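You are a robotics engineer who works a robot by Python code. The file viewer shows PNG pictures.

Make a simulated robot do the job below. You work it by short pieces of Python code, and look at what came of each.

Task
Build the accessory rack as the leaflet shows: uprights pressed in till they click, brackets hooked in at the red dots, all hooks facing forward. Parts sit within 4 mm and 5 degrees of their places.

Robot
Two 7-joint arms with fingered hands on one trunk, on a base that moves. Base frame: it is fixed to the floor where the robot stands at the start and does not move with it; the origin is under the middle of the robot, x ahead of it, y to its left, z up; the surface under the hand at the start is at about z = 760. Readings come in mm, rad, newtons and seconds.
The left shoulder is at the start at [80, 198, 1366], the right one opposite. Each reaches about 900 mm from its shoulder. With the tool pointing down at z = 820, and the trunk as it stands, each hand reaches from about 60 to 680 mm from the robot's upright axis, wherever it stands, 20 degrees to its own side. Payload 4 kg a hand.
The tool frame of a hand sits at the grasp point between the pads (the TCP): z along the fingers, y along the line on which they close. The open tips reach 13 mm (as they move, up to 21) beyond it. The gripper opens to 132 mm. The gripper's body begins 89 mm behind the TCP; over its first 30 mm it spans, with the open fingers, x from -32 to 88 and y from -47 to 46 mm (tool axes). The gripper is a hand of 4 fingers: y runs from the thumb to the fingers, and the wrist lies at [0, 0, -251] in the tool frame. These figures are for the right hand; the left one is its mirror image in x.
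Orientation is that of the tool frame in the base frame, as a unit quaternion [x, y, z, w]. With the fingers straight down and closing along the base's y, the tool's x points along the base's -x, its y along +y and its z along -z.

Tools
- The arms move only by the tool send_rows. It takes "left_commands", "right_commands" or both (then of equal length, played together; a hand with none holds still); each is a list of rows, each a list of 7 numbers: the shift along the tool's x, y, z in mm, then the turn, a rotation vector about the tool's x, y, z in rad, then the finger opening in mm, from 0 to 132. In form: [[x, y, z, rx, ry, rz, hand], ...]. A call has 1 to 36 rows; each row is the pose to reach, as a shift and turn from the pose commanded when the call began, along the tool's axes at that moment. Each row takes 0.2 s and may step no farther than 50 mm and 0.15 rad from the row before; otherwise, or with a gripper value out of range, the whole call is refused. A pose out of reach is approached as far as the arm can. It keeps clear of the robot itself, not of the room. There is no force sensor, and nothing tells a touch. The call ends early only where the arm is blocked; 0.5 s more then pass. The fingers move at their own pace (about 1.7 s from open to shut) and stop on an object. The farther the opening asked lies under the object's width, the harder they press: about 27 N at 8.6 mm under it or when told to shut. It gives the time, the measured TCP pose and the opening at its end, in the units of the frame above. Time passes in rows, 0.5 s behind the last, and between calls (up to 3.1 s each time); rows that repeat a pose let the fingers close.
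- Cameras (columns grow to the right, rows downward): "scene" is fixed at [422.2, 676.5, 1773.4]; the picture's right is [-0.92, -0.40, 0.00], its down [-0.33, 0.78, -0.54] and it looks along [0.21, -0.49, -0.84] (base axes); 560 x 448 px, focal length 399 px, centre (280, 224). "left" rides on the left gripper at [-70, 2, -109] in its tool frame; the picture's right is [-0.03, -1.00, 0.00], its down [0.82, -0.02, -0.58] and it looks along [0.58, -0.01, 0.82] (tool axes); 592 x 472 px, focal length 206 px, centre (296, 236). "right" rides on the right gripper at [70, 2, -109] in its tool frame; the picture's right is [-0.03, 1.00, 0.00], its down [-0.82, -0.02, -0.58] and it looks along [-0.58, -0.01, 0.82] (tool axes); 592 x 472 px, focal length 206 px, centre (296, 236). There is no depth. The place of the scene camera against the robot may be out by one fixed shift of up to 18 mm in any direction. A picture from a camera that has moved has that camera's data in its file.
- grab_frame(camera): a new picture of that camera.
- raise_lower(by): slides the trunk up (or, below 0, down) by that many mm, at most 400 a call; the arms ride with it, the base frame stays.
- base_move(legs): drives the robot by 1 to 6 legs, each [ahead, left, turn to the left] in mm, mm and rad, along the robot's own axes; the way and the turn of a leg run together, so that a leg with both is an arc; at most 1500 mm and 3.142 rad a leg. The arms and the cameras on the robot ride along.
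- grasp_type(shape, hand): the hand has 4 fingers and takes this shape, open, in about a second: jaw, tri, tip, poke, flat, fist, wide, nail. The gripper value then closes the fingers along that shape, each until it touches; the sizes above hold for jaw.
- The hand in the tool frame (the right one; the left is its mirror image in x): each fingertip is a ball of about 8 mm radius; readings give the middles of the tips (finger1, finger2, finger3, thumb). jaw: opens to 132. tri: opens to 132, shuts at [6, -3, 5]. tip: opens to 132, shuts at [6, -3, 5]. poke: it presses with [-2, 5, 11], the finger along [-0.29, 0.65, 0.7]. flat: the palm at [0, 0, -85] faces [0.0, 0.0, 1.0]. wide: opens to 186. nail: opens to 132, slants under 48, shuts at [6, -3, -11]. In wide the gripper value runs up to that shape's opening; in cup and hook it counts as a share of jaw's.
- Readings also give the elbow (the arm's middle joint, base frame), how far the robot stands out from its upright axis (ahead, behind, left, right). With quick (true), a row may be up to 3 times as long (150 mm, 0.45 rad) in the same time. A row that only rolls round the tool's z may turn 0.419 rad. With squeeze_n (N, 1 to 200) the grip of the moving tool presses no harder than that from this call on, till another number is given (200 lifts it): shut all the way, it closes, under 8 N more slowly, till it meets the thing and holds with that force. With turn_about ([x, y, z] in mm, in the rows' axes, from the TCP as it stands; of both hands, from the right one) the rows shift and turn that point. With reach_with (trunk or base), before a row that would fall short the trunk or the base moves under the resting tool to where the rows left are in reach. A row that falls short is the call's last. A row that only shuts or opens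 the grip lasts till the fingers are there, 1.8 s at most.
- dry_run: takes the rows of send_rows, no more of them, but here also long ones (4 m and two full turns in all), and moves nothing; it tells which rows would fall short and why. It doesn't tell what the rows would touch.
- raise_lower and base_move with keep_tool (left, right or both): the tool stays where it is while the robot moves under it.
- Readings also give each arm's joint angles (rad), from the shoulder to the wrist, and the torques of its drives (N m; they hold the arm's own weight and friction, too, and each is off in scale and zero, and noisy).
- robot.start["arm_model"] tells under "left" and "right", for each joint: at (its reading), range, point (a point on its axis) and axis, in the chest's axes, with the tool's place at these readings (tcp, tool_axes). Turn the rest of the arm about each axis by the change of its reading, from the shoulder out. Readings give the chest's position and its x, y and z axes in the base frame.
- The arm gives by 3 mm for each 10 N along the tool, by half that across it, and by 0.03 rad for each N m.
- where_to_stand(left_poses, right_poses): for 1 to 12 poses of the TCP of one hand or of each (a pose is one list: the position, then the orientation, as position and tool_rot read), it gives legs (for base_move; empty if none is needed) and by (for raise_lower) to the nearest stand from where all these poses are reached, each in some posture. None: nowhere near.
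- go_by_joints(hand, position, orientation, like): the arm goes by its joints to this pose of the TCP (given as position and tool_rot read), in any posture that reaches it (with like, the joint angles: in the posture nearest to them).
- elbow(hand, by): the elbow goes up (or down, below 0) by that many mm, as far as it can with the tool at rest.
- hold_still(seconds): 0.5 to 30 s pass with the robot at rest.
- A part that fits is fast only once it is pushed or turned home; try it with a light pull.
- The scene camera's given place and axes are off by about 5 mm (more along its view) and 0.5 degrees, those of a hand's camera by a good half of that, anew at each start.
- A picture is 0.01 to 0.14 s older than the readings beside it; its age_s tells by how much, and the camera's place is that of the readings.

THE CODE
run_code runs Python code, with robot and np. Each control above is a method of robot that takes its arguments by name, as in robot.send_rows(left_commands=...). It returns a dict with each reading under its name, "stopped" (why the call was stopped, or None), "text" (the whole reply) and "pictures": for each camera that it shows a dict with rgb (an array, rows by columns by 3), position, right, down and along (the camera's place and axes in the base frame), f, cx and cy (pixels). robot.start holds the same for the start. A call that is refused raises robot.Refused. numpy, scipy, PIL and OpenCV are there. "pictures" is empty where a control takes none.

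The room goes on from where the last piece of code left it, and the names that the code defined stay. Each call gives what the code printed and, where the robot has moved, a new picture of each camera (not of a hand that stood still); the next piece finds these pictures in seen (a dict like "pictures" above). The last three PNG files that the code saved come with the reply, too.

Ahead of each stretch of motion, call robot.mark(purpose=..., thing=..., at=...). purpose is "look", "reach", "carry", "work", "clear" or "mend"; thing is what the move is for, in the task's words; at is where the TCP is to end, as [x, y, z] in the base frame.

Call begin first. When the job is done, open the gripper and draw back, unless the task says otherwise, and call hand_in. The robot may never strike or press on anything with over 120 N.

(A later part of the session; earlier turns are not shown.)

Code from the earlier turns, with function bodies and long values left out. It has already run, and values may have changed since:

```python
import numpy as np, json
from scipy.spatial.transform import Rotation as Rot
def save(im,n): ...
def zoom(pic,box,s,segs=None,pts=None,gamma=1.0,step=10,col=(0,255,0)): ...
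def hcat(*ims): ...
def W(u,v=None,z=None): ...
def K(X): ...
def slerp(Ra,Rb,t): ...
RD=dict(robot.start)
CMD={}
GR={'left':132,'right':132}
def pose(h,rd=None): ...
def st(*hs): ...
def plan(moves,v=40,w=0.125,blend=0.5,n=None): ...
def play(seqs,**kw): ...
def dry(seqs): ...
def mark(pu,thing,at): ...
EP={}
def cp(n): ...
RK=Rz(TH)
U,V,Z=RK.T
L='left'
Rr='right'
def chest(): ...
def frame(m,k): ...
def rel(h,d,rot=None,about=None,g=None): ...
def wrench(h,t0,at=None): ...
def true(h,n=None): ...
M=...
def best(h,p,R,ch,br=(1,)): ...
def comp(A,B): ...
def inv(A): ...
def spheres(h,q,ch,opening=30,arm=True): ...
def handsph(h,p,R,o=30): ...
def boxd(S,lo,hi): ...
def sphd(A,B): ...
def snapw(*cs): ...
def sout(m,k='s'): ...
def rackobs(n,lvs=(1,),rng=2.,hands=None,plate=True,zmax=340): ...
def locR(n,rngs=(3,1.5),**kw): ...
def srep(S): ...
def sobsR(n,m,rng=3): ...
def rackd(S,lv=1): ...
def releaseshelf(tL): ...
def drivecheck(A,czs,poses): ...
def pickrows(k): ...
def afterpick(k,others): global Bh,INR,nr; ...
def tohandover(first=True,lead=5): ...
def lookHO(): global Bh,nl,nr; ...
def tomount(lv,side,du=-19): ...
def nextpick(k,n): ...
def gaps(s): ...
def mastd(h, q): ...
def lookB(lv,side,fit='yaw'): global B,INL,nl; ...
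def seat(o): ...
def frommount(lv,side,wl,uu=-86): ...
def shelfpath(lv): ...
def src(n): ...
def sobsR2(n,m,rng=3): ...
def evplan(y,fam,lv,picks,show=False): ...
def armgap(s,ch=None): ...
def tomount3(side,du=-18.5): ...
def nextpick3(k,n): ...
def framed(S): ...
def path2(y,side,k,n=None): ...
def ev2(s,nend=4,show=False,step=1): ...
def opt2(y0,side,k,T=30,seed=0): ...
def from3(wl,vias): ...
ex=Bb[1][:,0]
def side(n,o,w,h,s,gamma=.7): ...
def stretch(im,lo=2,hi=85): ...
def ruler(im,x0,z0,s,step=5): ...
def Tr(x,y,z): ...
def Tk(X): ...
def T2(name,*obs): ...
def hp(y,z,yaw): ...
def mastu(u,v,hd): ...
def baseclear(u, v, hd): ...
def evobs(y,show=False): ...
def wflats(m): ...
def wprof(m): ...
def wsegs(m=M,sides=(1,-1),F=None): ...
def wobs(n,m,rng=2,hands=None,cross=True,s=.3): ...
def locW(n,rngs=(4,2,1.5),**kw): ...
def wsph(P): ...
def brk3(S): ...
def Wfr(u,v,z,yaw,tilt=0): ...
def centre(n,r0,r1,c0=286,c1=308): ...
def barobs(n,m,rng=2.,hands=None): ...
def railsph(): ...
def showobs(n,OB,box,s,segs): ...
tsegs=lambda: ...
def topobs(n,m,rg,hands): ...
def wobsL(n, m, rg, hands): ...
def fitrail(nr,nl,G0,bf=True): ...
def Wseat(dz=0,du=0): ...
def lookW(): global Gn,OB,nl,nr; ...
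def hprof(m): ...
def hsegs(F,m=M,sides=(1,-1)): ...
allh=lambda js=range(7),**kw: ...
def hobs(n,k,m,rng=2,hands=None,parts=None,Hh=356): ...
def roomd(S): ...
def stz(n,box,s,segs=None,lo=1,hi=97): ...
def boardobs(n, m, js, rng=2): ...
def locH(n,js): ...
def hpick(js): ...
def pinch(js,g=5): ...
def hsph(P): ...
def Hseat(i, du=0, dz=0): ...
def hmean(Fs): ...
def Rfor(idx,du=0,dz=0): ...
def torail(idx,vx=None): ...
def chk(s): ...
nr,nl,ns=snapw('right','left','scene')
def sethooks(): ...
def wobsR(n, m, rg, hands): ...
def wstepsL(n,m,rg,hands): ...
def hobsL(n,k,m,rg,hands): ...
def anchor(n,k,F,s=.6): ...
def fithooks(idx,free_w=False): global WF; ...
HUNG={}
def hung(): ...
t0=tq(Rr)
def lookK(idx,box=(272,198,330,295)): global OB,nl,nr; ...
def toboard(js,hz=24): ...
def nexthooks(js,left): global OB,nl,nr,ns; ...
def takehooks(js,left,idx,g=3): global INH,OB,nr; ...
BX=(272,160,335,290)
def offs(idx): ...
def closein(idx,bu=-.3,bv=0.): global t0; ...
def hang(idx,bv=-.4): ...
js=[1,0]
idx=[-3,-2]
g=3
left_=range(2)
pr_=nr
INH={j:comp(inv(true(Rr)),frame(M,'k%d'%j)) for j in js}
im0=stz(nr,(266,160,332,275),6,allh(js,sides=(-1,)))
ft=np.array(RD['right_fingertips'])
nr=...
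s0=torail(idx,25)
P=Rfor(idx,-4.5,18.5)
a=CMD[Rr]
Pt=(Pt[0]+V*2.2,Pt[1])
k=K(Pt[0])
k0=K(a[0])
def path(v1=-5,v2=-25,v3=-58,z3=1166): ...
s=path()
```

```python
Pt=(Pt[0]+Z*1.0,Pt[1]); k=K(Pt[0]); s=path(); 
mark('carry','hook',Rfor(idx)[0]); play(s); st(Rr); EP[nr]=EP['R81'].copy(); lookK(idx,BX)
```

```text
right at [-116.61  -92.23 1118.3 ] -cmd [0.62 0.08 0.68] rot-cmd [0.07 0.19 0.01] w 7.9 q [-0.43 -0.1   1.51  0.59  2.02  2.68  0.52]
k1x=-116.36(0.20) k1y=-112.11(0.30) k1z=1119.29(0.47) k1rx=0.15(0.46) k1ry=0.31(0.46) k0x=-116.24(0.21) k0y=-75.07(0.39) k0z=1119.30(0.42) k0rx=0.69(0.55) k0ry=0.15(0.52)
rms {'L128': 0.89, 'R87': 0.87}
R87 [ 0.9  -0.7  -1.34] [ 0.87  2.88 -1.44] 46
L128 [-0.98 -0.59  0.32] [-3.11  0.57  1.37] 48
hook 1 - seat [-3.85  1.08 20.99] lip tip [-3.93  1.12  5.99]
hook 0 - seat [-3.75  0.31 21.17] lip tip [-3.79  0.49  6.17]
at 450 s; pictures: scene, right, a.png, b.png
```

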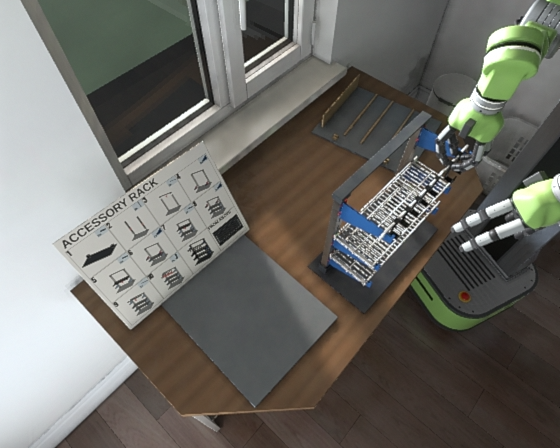

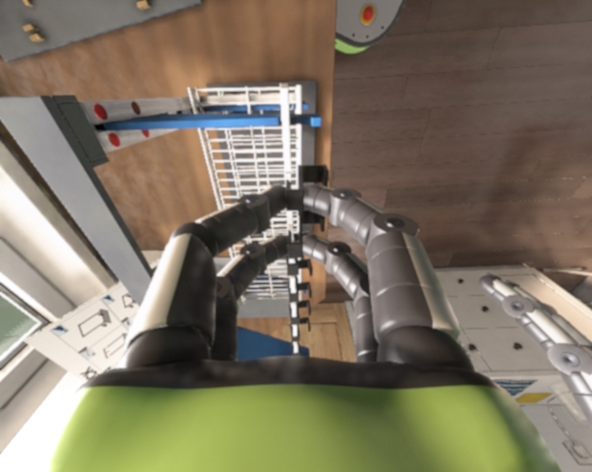

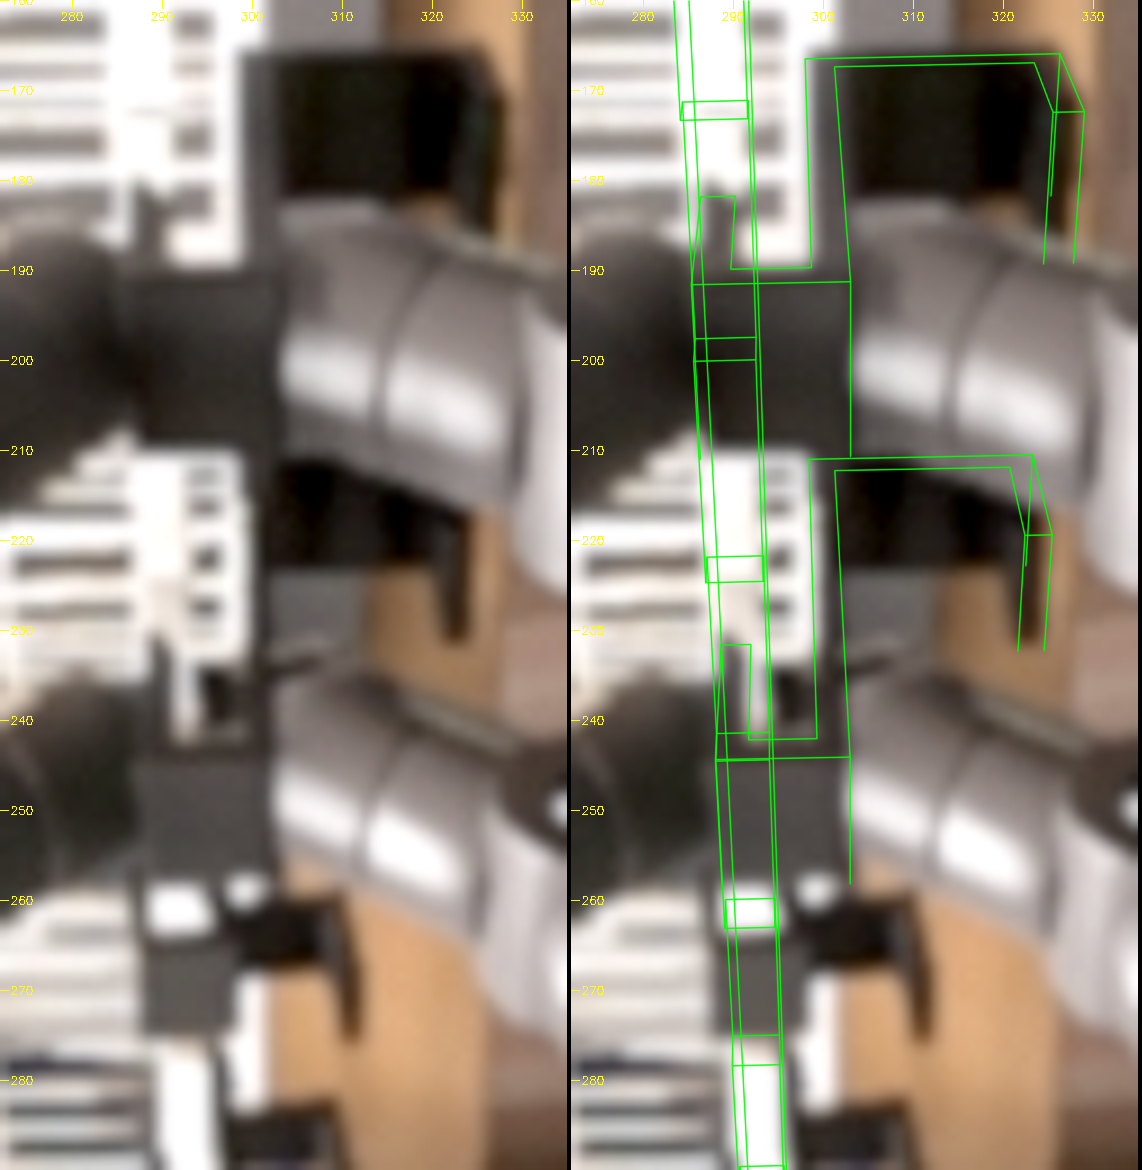

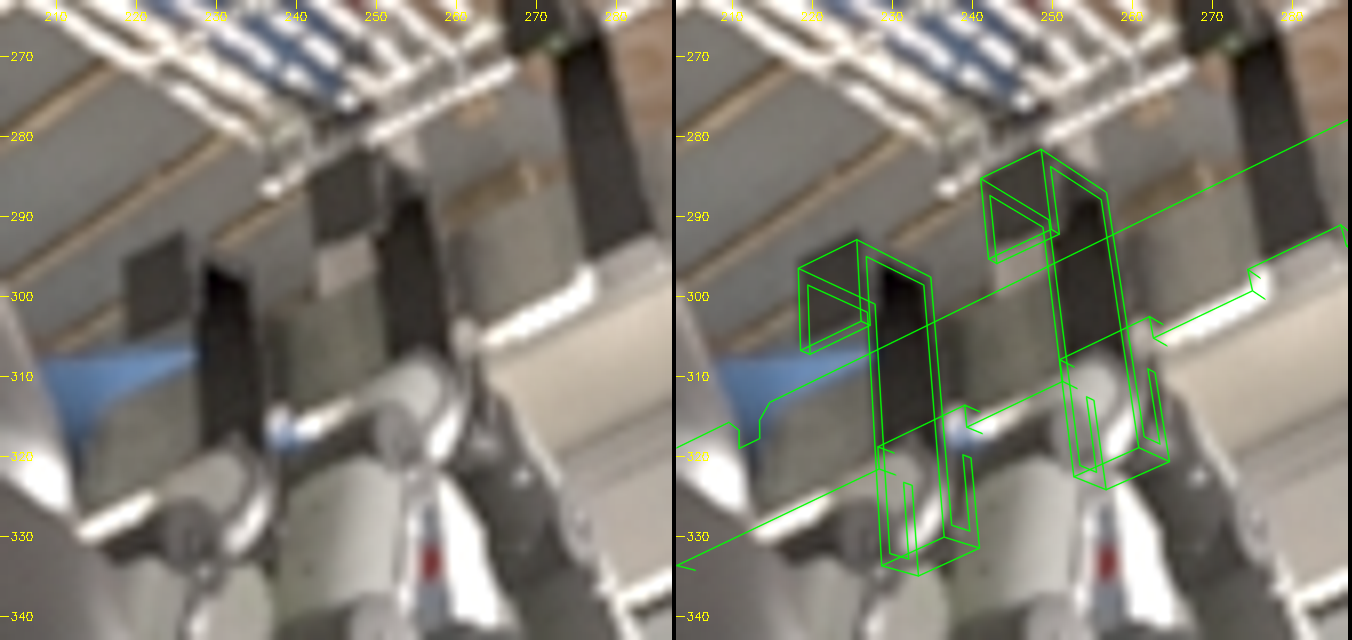

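```python
closein(idx,bu=.1)
```

```text
[ 3.9 -0.7 -3.8]
right at [-114.58  -92.55 1113.9 ] -cmd [-1.25  0.45  0.06] rot-cmd [0.07 0.19 0.01] w 7.9 q [-0.43 -0.1   1.5   0.61  2.03  2.67  0.52]
(array([-0.72, -0.95,  0.62]), array([ 0.1 , -0.23, -0.05]))
k1x=-113.75(0.19) k1y=-112.16(0.29) k1z=1116.03(0.46) k1rx=0.19(0.47) k1ry=0.24(0.47) k0x=-113.55(0.21) k0y=-75.41(0.40) k0z=1116.27(0.44) k0rx=1.10(0.56) k0ry=-0.09(0.53)
rms {'L129': 0.89, 'R88': 1.02}
R88 [ 0.91  0.01 -0.98] [ 0.54  1.77 -3.06] 46
L129 [-0.67  0.05  0.78] [-3.61  1.95 -1.46] 46
hook 1 - seat [-1.24  1.03 17.73] lip tip [-1.3   1.08  2.73]
hook 0 - seat [-1.06 -0.04 18.14] lip tip [-1.04  0.25  3.14]
at 451 s; pictures: scene, right, a.png, b.png
```

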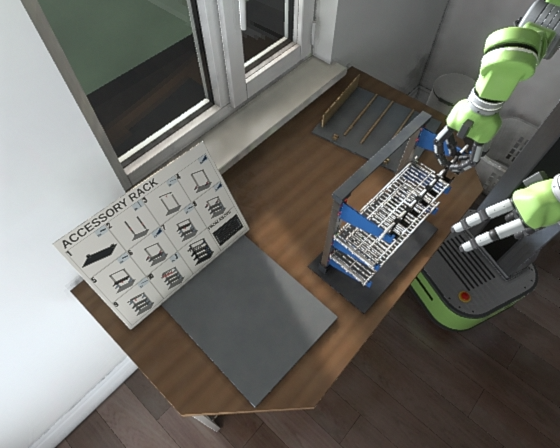

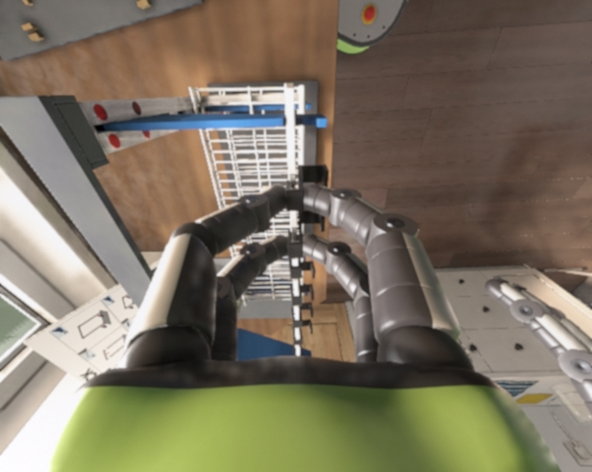

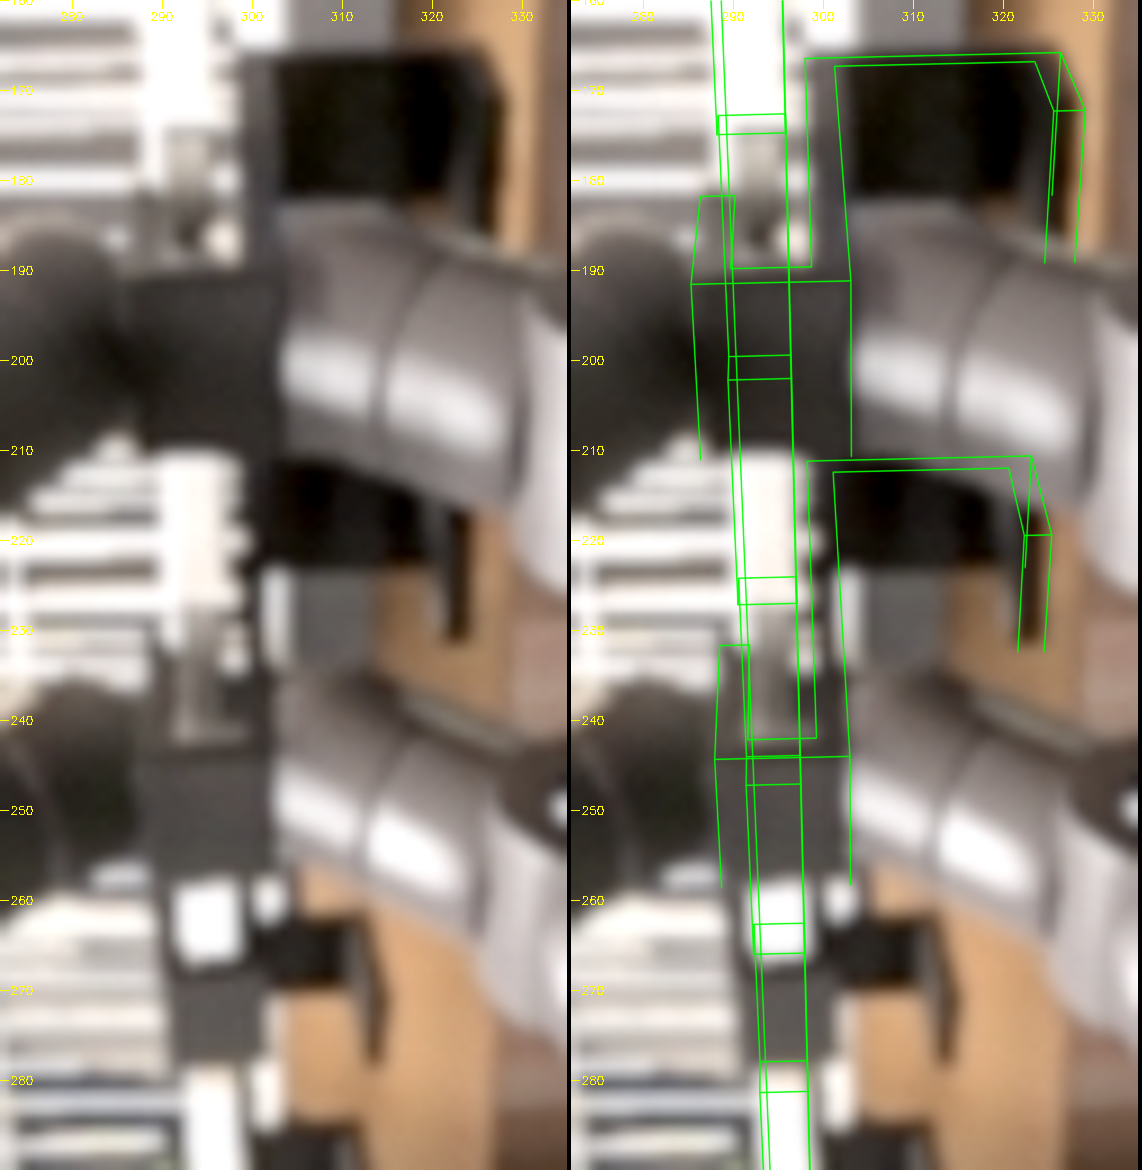

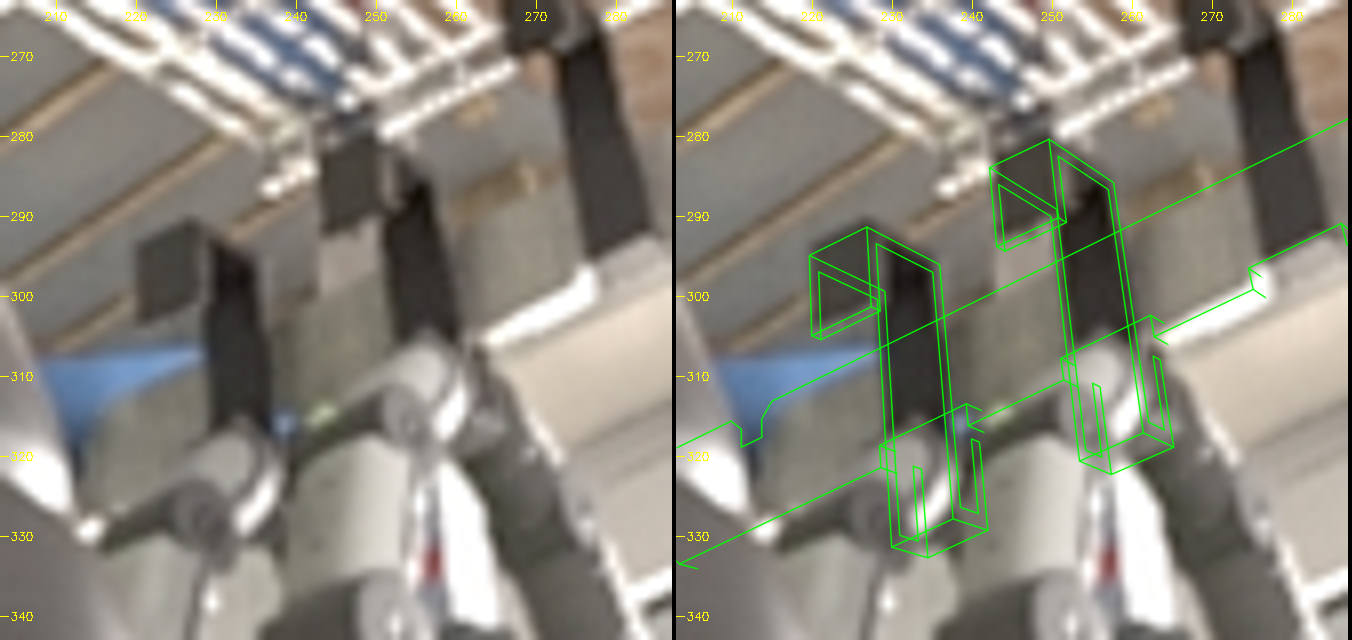

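```python
o=offs(idx); dz=-o[2]-1.8; dv=-o[1]-.1; du=-o[0]
play({Rr:[(*rel(Rr,d)[:2],GR[Rr]) for d in([du+.8,dv*.6,dz*.07],[du+.9,dv,dz*.25],[du+.6,dv,dz*.55],[du+.2,dv,dz*.85],[du,dv,dz])]}); st(Rr); print(wrench(Rr,t0)); lookK(idx,BX)
```

```text
right at [-113.16  -93.52 1098.  ] -cmd [-0.98  0.07  3.9 ] rot-cmd [0.01 0.09 0.01] w 8.0 q [-0.42 -0.12  1.44  0.67  2.06  2.62  0.55]
(array([-1.83,  1.27, -4.95]), array([-0.32, -0.27, -0.06]))
k1x=-112.66(0.18) k1y=-113.94(0.29) k1z=1100.53(0.48) k1rx=0.04(0.48) k1ry=0.13(0.47) k0x=-112.54(0.20) k0y=-76.92(0.39) k0z=1100.23(0.43) k0rx=0.88(0.56) k0ry=-0.15(0.52)
rms {'L130': 0.56, 'R89': 1.14}
R89 [ 0.37 -0.98 -0.32] [-1.11  1.09 -1.46] 53
L130 [-1.43 -0.76 -0.38] [-4.66  0.61 -0.42] 48
hook 1 - seat [-0.15 -0.75  2.23] lip tip [ -0.18  -0.74 -12.77]
hook 0 - seat [-0.04 -1.55  2.09] lip tip [ -0.    -1.31 -12.9 ]
at 452 s; pictures: scene, right, a.png, b.png
```

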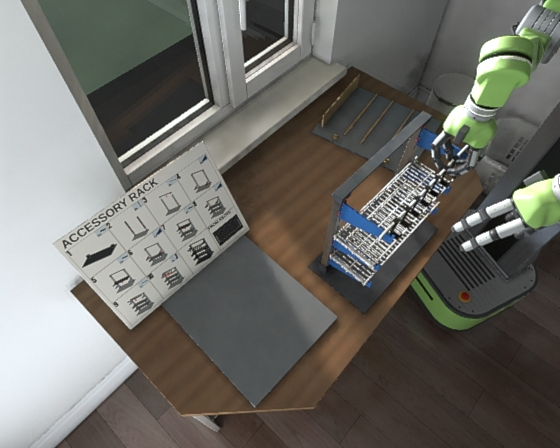

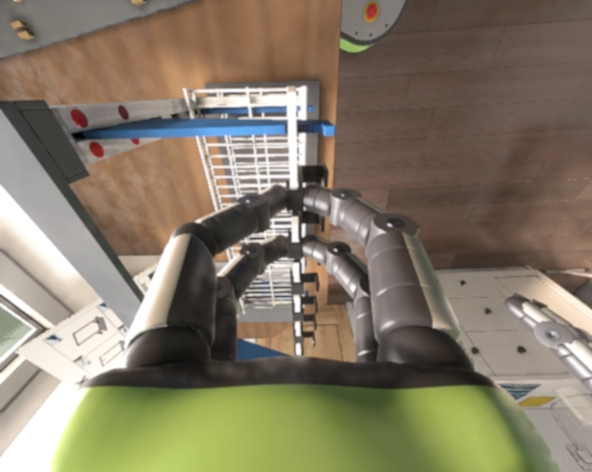

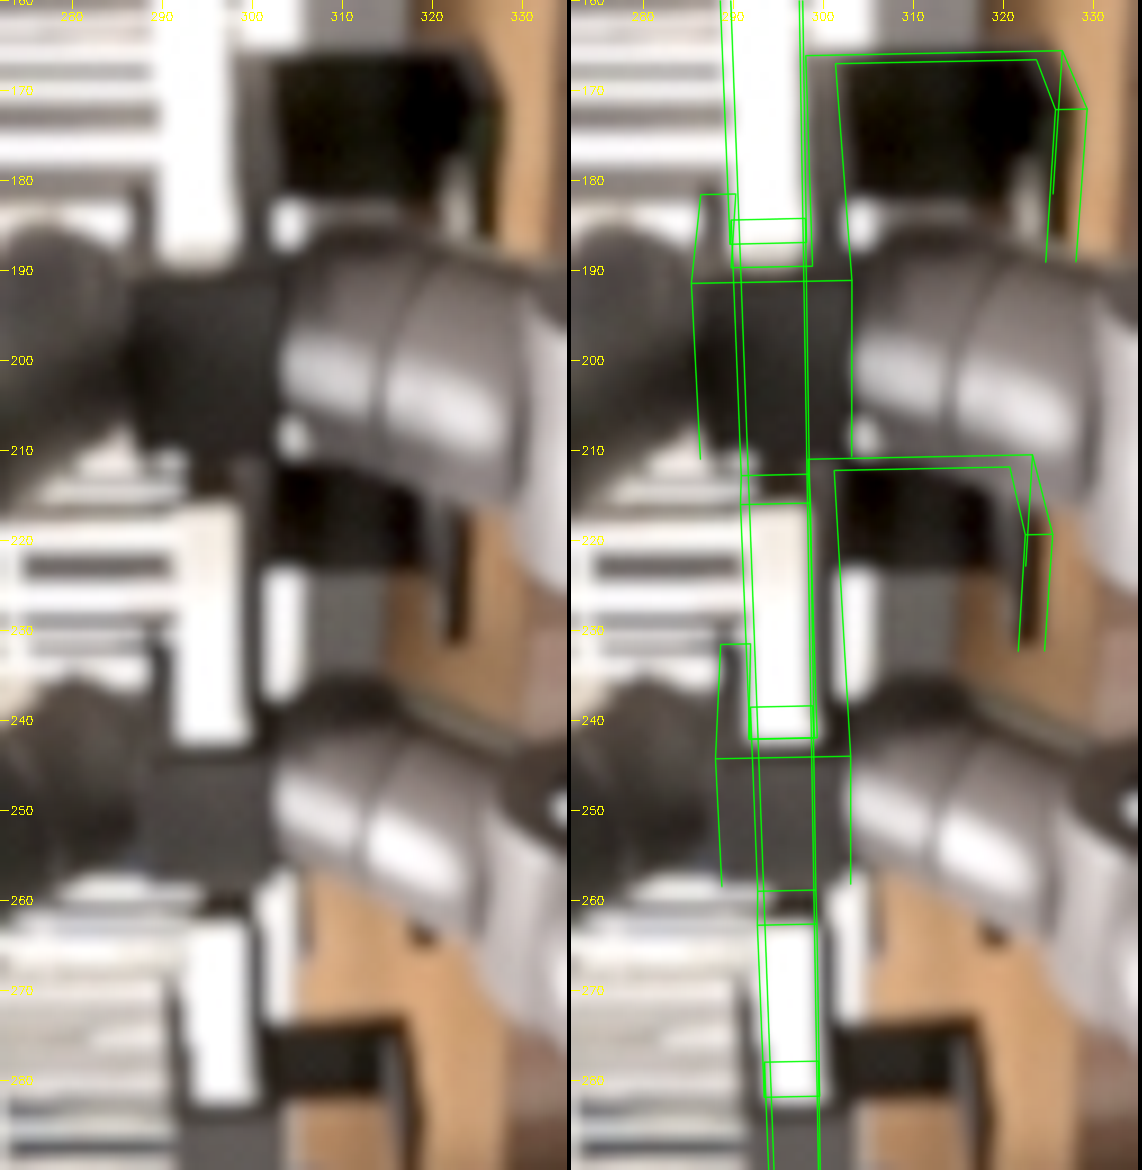

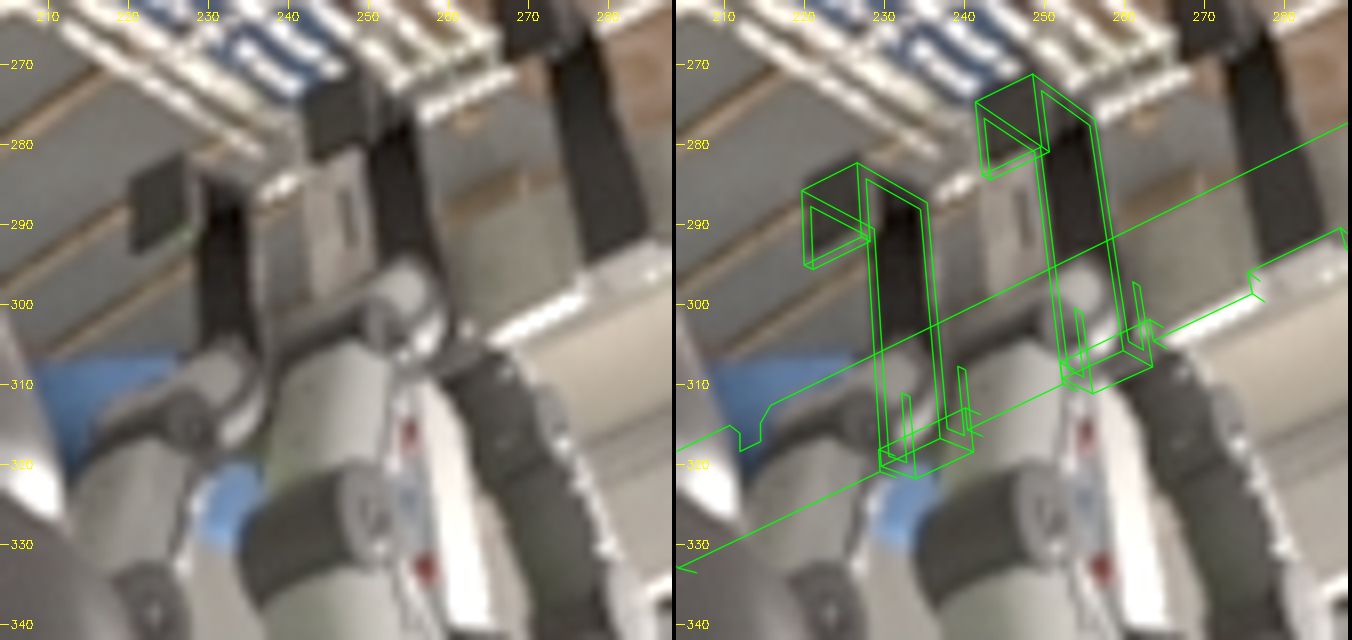

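```python
play({Rr:[(*rel(Rr,d)[:2],GR[Rr]) for d in([-.2,1.0,0],[-.3,1.7,-.5])]}); st(Rr); print(wrench(Rr,t0)); lookK(idx,BX)
```

```text
right at [-112.89  -92.79 1096.  ] -cmd [-0.42 -0.89  2.4 ] rot-cmd [0.1  0.03 0.01] w 8.1 q [-0.43 -0.11  1.43  0.67  2.06  2.62  0.56]
(array([-2.94,  1.61, -7.12]), array([-0.28, -0.36, -0.04]))
k1x=-112.64(0.18) k1y=-113.64(0.29) k1z=1100.62(0.48) k1rx=0.21(0.50) k1ry=0.28(0.47) k0x=-112.64(0.20) k0y=-76.25(0.39) k0z=1099.94(0.43) k0rx=0.84(0.56) k0ry=0.08(0.52)
rms {'L131': 0.74, 'R90': 1.55}
R90 [ 0.97 -1.58  0.01] [3.77 4.04 1.58] 55
L131 [-1.13 -1.82 -0.3 ] [-4.7   1.09  0.1 ] 48
hook 1 - seat [-0.13 -0.45  2.33] lip tip [ -0.21  -0.4  -12.67]
hook 0 - seat [-0.15 -0.88  1.8 ] lip tip [ -0.17  -0.66 -13.19]
at 453 s; pictures: scene, a.png, b.png
```

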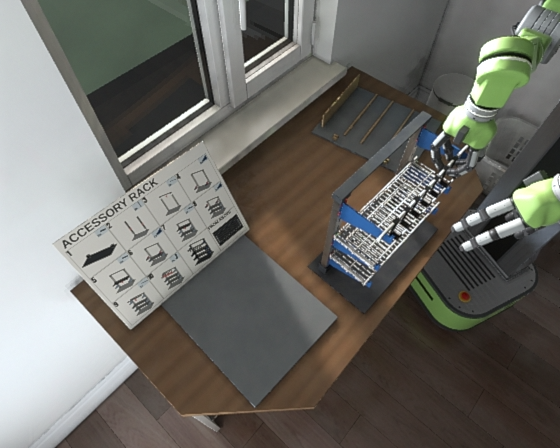

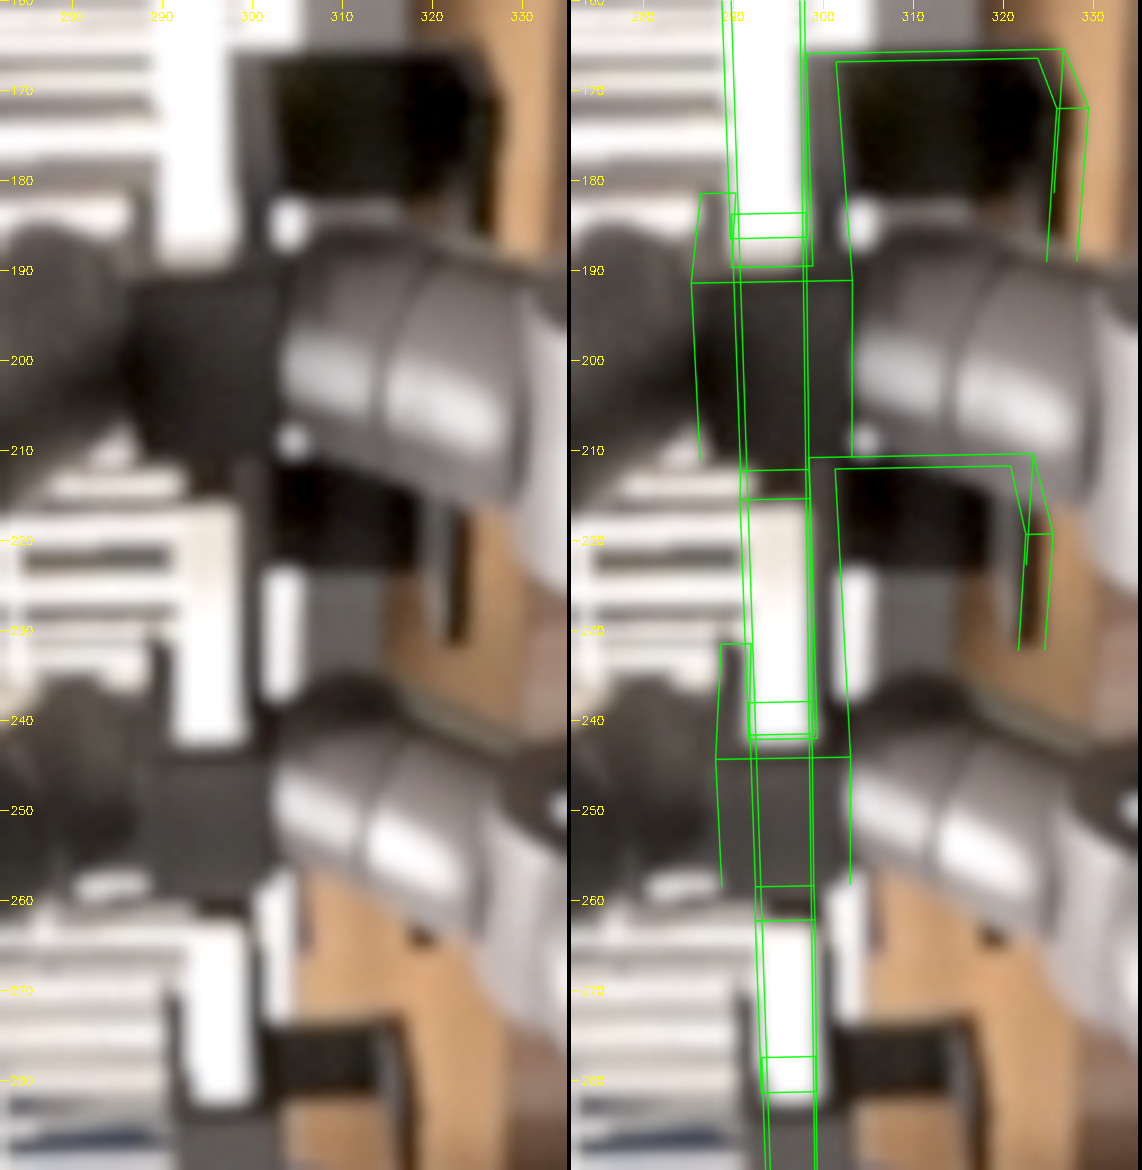

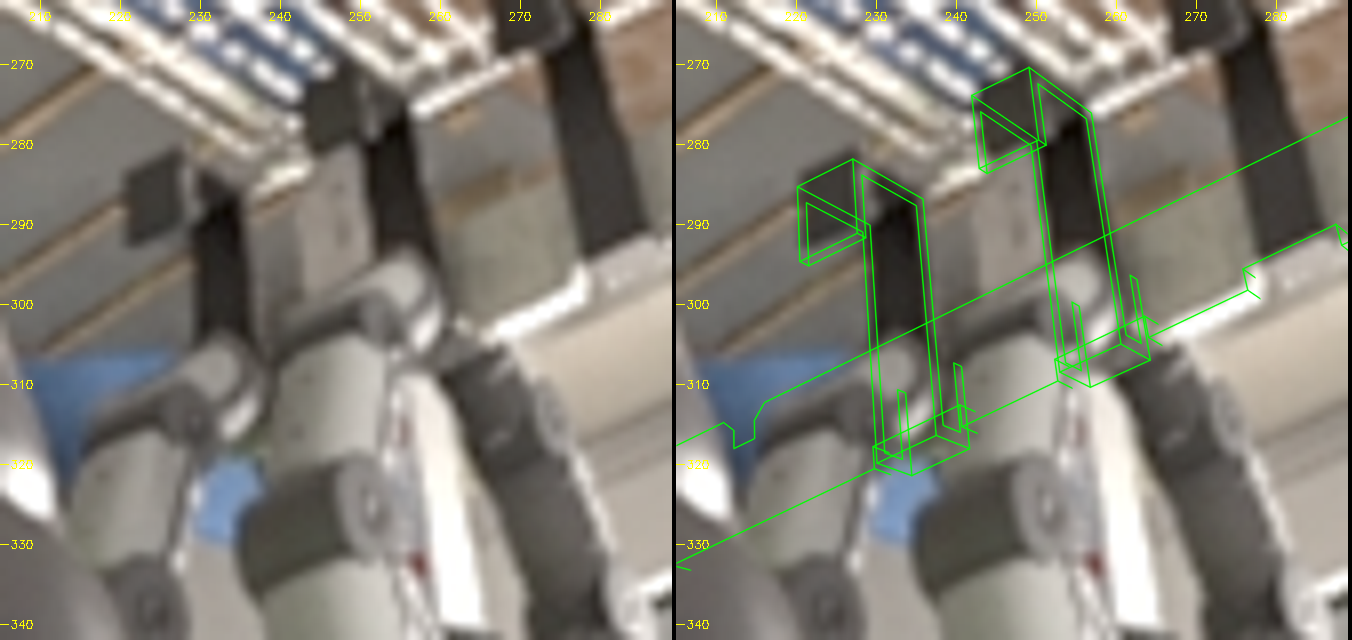

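```python
for j in INH: HUNG[j]=frame(M,'k%d'%j)
a=CMD[Rr]; p=a[0].copy(); p[2]=max(p[2],pose(Rr)[0][2]-.5); p=p+U*(-.3)+V*(-.5)
mark('clear','hook',p)
play({Rr:[(p,a[1],24)]*2}); st(Rr)
pl_=nl; pr_=nr; nr,nl=snapw('right','left'); EP[nl]=EP[pl_].copy(); EP[nr]=EP[pr_].copy()
save(hcat(stz(nr,(272,160,336,330),6),stz('R83',(272,160,336,330),6)),'a.png')
save(hcat(zoom(cp(nl),(205,215,365,340),8,gamma=.8)),'b.png')
```

```text
right at [-113.88  -92.4  1095.6 ] -cmd [-1.11 -0.01  0.1 ] rot-cmd [-0.02  0.25  0.01] w 16.6 q [-0.43 -0.11  1.43  0.67  2.06  2.62  0.56]
at 454 s; pictures: scene, right, a.png, b.png
```

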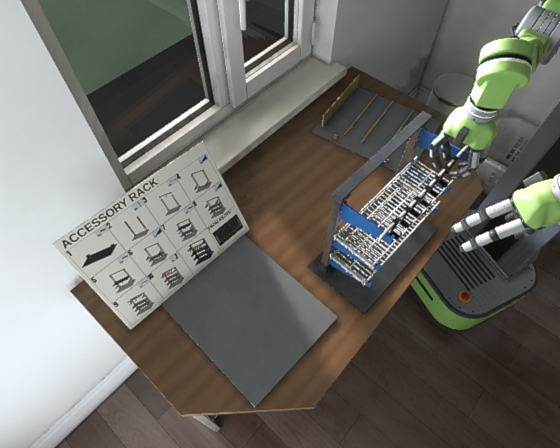

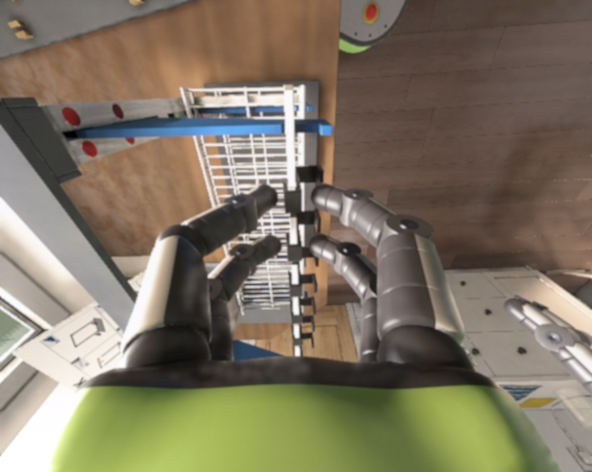

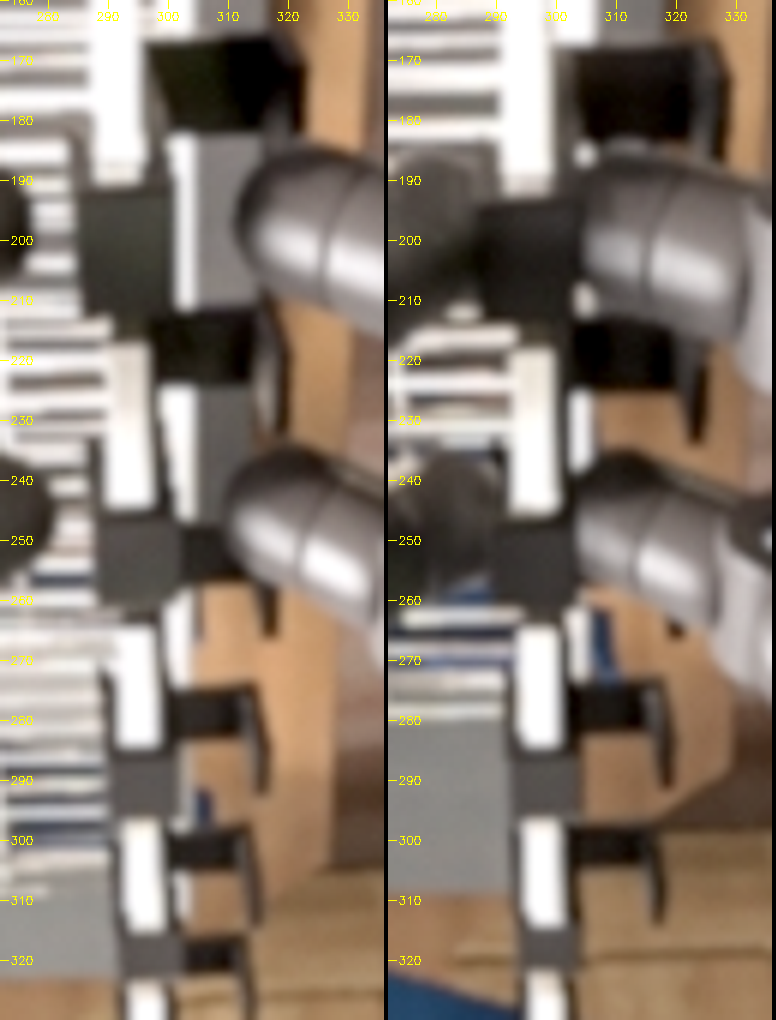

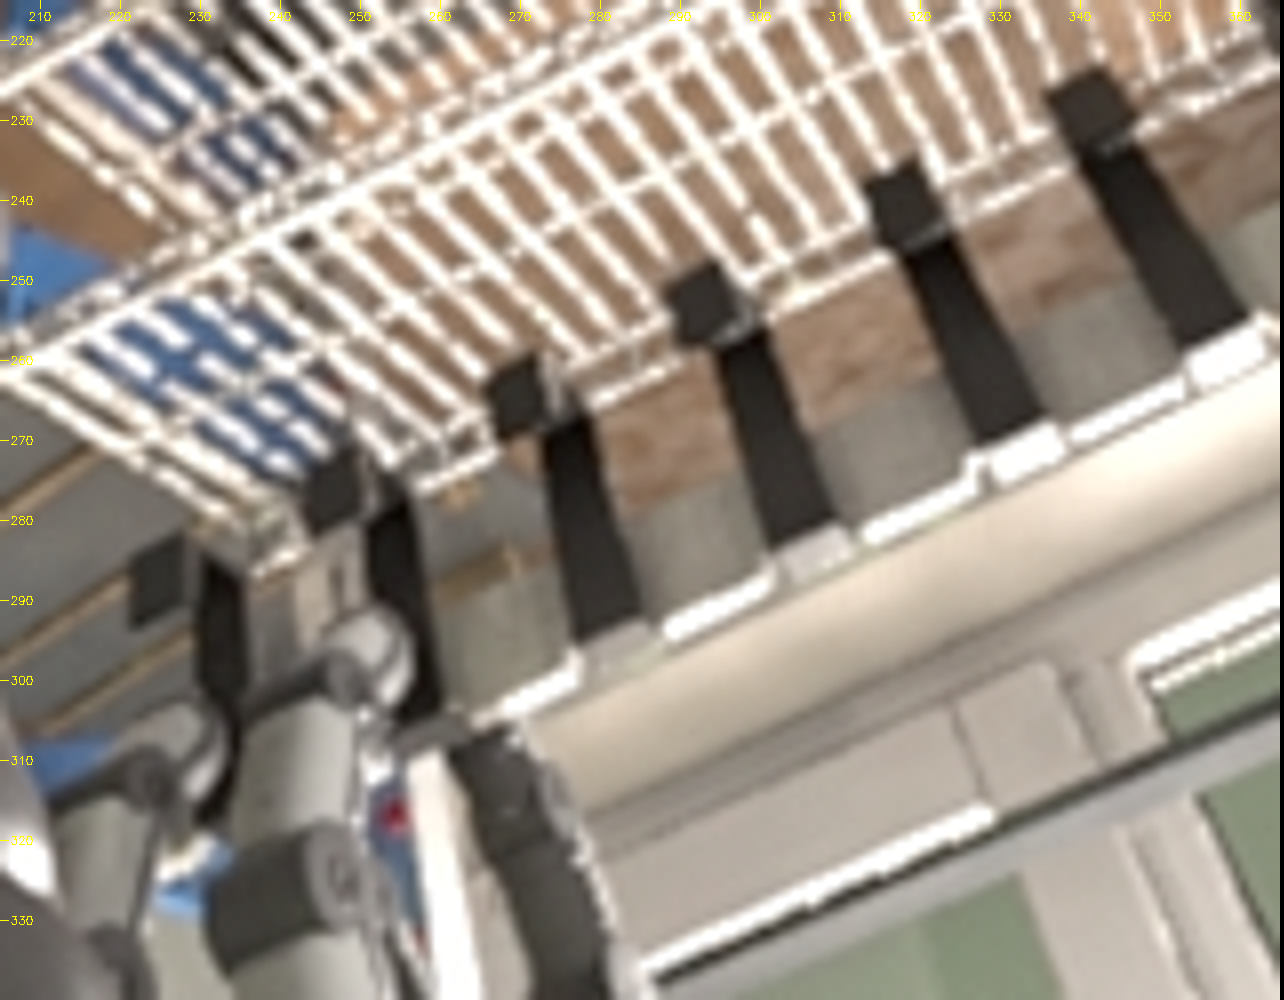

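```python
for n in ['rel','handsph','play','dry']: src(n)
print(K(CMD[L][0]).round(0), GR[L], 'left tool axes in rack frame', np.round(np.array([U,V,Z])@CMD[L][1],2))
print('right', np.round(np.array([U,V,Z])@CMD[Rr][1],2))
ch=chest(); print(K(ch[0]).round(0))
```

```text
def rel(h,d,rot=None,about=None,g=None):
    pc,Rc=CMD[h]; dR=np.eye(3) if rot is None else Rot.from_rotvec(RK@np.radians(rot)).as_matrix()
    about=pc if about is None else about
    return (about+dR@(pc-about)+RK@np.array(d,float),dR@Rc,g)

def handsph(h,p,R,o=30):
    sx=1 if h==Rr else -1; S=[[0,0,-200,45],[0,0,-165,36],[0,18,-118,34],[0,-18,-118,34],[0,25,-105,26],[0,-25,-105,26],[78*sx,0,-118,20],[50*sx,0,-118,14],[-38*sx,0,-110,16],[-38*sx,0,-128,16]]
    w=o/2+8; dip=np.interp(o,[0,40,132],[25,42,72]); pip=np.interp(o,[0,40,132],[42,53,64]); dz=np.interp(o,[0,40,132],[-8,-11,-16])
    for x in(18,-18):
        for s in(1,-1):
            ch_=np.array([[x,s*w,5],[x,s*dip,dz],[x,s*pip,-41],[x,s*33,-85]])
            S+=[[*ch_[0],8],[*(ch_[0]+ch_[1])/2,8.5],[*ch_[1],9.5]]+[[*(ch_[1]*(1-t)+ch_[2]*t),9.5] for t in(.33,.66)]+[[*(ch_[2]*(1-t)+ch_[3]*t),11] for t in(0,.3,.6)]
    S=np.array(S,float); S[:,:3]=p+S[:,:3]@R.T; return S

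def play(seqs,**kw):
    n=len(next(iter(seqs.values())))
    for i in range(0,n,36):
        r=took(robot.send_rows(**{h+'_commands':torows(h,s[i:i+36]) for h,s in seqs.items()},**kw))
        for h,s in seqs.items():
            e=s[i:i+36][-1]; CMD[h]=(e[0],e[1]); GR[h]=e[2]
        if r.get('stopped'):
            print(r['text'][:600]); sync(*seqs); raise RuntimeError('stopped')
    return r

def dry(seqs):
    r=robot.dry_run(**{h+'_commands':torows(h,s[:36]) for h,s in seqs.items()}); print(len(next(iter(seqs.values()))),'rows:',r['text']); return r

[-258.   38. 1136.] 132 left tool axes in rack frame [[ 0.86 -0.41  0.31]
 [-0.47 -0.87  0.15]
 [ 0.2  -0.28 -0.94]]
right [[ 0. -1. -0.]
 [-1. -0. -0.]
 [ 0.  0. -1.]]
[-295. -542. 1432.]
at 454 s; pictures: none, as the robot has not moved
```

```python
a=CMD[Rr]; b=CMD[L]; k=K(a[0])
def rk(v): return Rot.from_rotvec(RK@np.radians(v)).as_matrix()
R1=rk([0,-25,0])@rk([15,0,0])@a[1]
print((np.array([U,V,Z])@R1).round(2))
s=plan({Rr:[(W(k[0],k[1]+6,1128),a[1],24),(W(-165,-88,1146),slerp(a[1],R1,.4),60),(W(-270,-130,1150),R1,132)],
        L:[(b[0]-U*15+V*3,b[1]),(b[0]-U*75+V*25+Z*10,b[1])]},v=30)
r=dry(s)
rs_=[best(Rr,*P[:2],ch) for P in s[Rr]]; ls_=[best(L,*P[:2],ch,br=(1,-1)) for P in s[L]]
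print([round(float(x[1]),2) for x in rs_]); print([round(float(x[1]),2) for x in ls_])
print([K(P[0]).round(0).tolist()+[P[2]] for P in s[Rr]])
print('hung',[round(sphd(hung(),handsph(Rr,*P))) for P in s[Rr]])
print('frame',[round(framed(handsph(Rr,*P))) for P in s[Rr]])
print('rail/brk',[round(min(boxd(handsph(Rr,*P),[-114.4,-168,1077],[-110.2,168,1099.5]),boxd(handsph(Rr,*P),[-133,-154,1050],[0,-146,1100]))) for P in s[Rr]])
print('hands',[round(sphd(handsph(L,*Q),handsph(Rr,*P))) for P,Q in zip(s[Rr],s[L])])
print('arms',[round(sphd(spheres(L,y[0],ch,132),spheres(Rr,x[0],ch,P[2]))) for x,y,P in zip(rs_,ls_,s[Rr]) if x[0] is not None and y[0] is not None])
```

```text
[[ 0.11 -0.91  0.4 ]
 [-0.97 -0.    0.26]
 [-0.23 -0.42 -0.88]]
9 rows: every row is in reach
left fingertips at the last pose, as now bent (base frame): [[95.0, 189.0, 1117.0], [118.0, 163.0, 1125.0], [220.0, 262.0, 1166.0], [196.0, 290.0, 1158.0]]
right fingertips at the last pose, as now bent (base frame): [[132.0, 10.0, 1133.0], [141.0, 44.0, 1142.0], [172.0, 33.0, 1157.0], [164.0, -2.0, 1149.0]]
[0.14, 0.16, 0.08, 0.14, 0.15, 0.12, 0.11, 0.15, 0.13]
[0.32, 0.31, 0.3, 0.29, 0.28, 0.28, 0.28, 0.29, 0.29]
[[-113.0, -90.0, 1107.0, 24], [-117.0, -87.0, 1126.0, 60], [-141.0, -87.0, 1138.0, 60], [-168.0, -91.0, 1145.0, 132], [-195.0, -100.0, 1147.0, 132], [-222.0, -111.0, 1148.0, 132], [-249.0, -121.0, 1149.0, 132], [-265.0, -128.0, 1150.0, 132], [-270.0, -130.0, 1150.0, 132]]
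hung [6, 33, 30, 48, 50, 64, 85, 99, 104]
frame [49, 52, 80, 81, 109, 137, 165, 182, 187]
rail/brk [10, 30, 29, 46, 51, 60, 73, 85, 90]
hands [107, 107, 94, 67, 65, 69, 78, 85, 88]
arms [107, 107, 94, 67, 62, 41, 14, -2, -7]
at 454 s; pictures: scene
```

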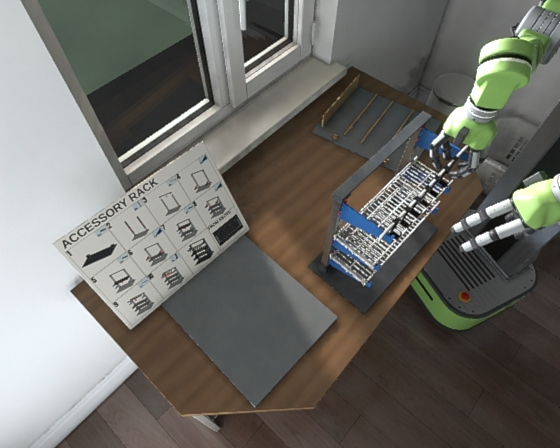

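```python
R1=rk([0,-14,0])@rk([15,0,0])@a[1]
s=plan({Rr:[(W(k[0],k[1]+6,1128),a[1],24),(W(-165,-86,1146),slerp(a[1],R1,.4),40),(W(-255,-105,1152),R1,132)],
        L:[(b[0]-U*30+V*3,b[1]),(b[0]-U*165+V*10+Z*10,b[1])]},v=30)
r=dry(s)
rs_=[best(Rr,*P[:2],ch) for P in s[Rr]]; ls_=[best(L,*P[:2],ch,br=(1,-1)) for P in s[L]]
print([round(float(x[1]),2) for x in rs_]); print([round(float(x[1]),2) for x in ls_])
print([K(P[0]).round(0).tolist()+[P[2]] for P in s[Rr]])
print('hung',[round(sphd(hung(),handsph(Rr,*P))) for P in s[Rr]])
print('hands',[round(sphd(handsph(L,*Q),handsph(Rr,*P))) for P,Q in zip(s[Rr],s[L])])
print('arms',[round(sphd(spheres(L,y[0],ch,132),spheres(Rr,x[0],ch,P[2]))) for x,y,P in zip(rs_,ls_,s[Rr]) if x[0] is not None and y[0] is not None])
print('room',[round(roomd(spheres(L,y[0],ch,132))) for y in ls_]); print(s[L][-1][0].round(0)); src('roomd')
```

```text
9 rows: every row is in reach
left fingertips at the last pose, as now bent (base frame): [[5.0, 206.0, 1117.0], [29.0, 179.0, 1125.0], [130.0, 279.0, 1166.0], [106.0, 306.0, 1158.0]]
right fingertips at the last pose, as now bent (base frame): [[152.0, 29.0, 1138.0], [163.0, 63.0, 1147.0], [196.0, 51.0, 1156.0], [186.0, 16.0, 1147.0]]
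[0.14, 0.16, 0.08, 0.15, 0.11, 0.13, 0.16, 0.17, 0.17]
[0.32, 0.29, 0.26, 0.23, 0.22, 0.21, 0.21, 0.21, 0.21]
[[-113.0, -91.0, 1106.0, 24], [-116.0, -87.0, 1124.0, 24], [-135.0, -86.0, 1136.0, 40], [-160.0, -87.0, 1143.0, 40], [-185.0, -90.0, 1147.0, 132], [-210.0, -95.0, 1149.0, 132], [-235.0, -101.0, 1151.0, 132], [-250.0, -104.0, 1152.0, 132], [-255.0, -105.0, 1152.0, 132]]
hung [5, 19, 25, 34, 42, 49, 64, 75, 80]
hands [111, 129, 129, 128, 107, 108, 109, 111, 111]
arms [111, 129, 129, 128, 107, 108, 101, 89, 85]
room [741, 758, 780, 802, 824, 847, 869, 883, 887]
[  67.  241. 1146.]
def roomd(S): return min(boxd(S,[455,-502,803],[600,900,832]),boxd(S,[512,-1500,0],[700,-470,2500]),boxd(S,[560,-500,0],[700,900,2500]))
at 454 s; pictures: scene
```

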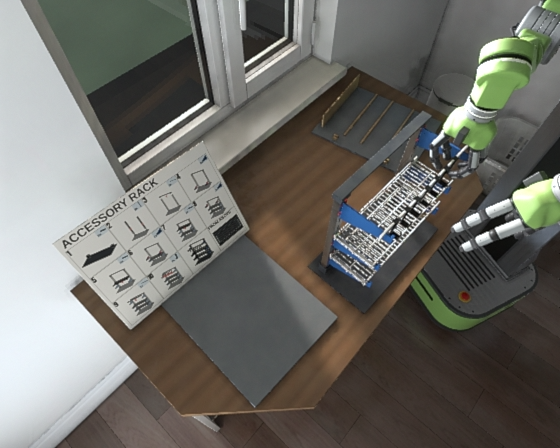

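```python
mark('clear','hook',s[Rr][-1][0]); play(s); st(Rr); st(L)
nr,nl,ns=snapw('right','left','scene')
save(zoom(cp(ns),(290,90,490,330),5,gamma=.8),'a.png')
save(zoom(cp(nl),(200,130,460,360),5,gamma=.8),'b.png')
save(zoom(cp(nr),(40,60,330,370),4,gamma=.8),'c.png')
```

```text
right at [-255.68 -104.62 1151.6 ] -cmd [-0.68  0.38 -0.4 ] rot-cmd [-0.24 -0.2   0.1 ] w 132.1 q [-0.92 -0.11  1.5   0.7   1.72  2.59  0.87]
left at [-425.24   50.37 1144.4 ] -cmd [-2.11  1.97 -2.1 ] rot-cmd [-0.23  0.01 -0.03] w 130.8 q [ 0.48 -0.23  1.54  0.79  2.46  2.57 -1.47]
at 457 s; pictures: scene, right, left, a.png, b.png, c.png
```

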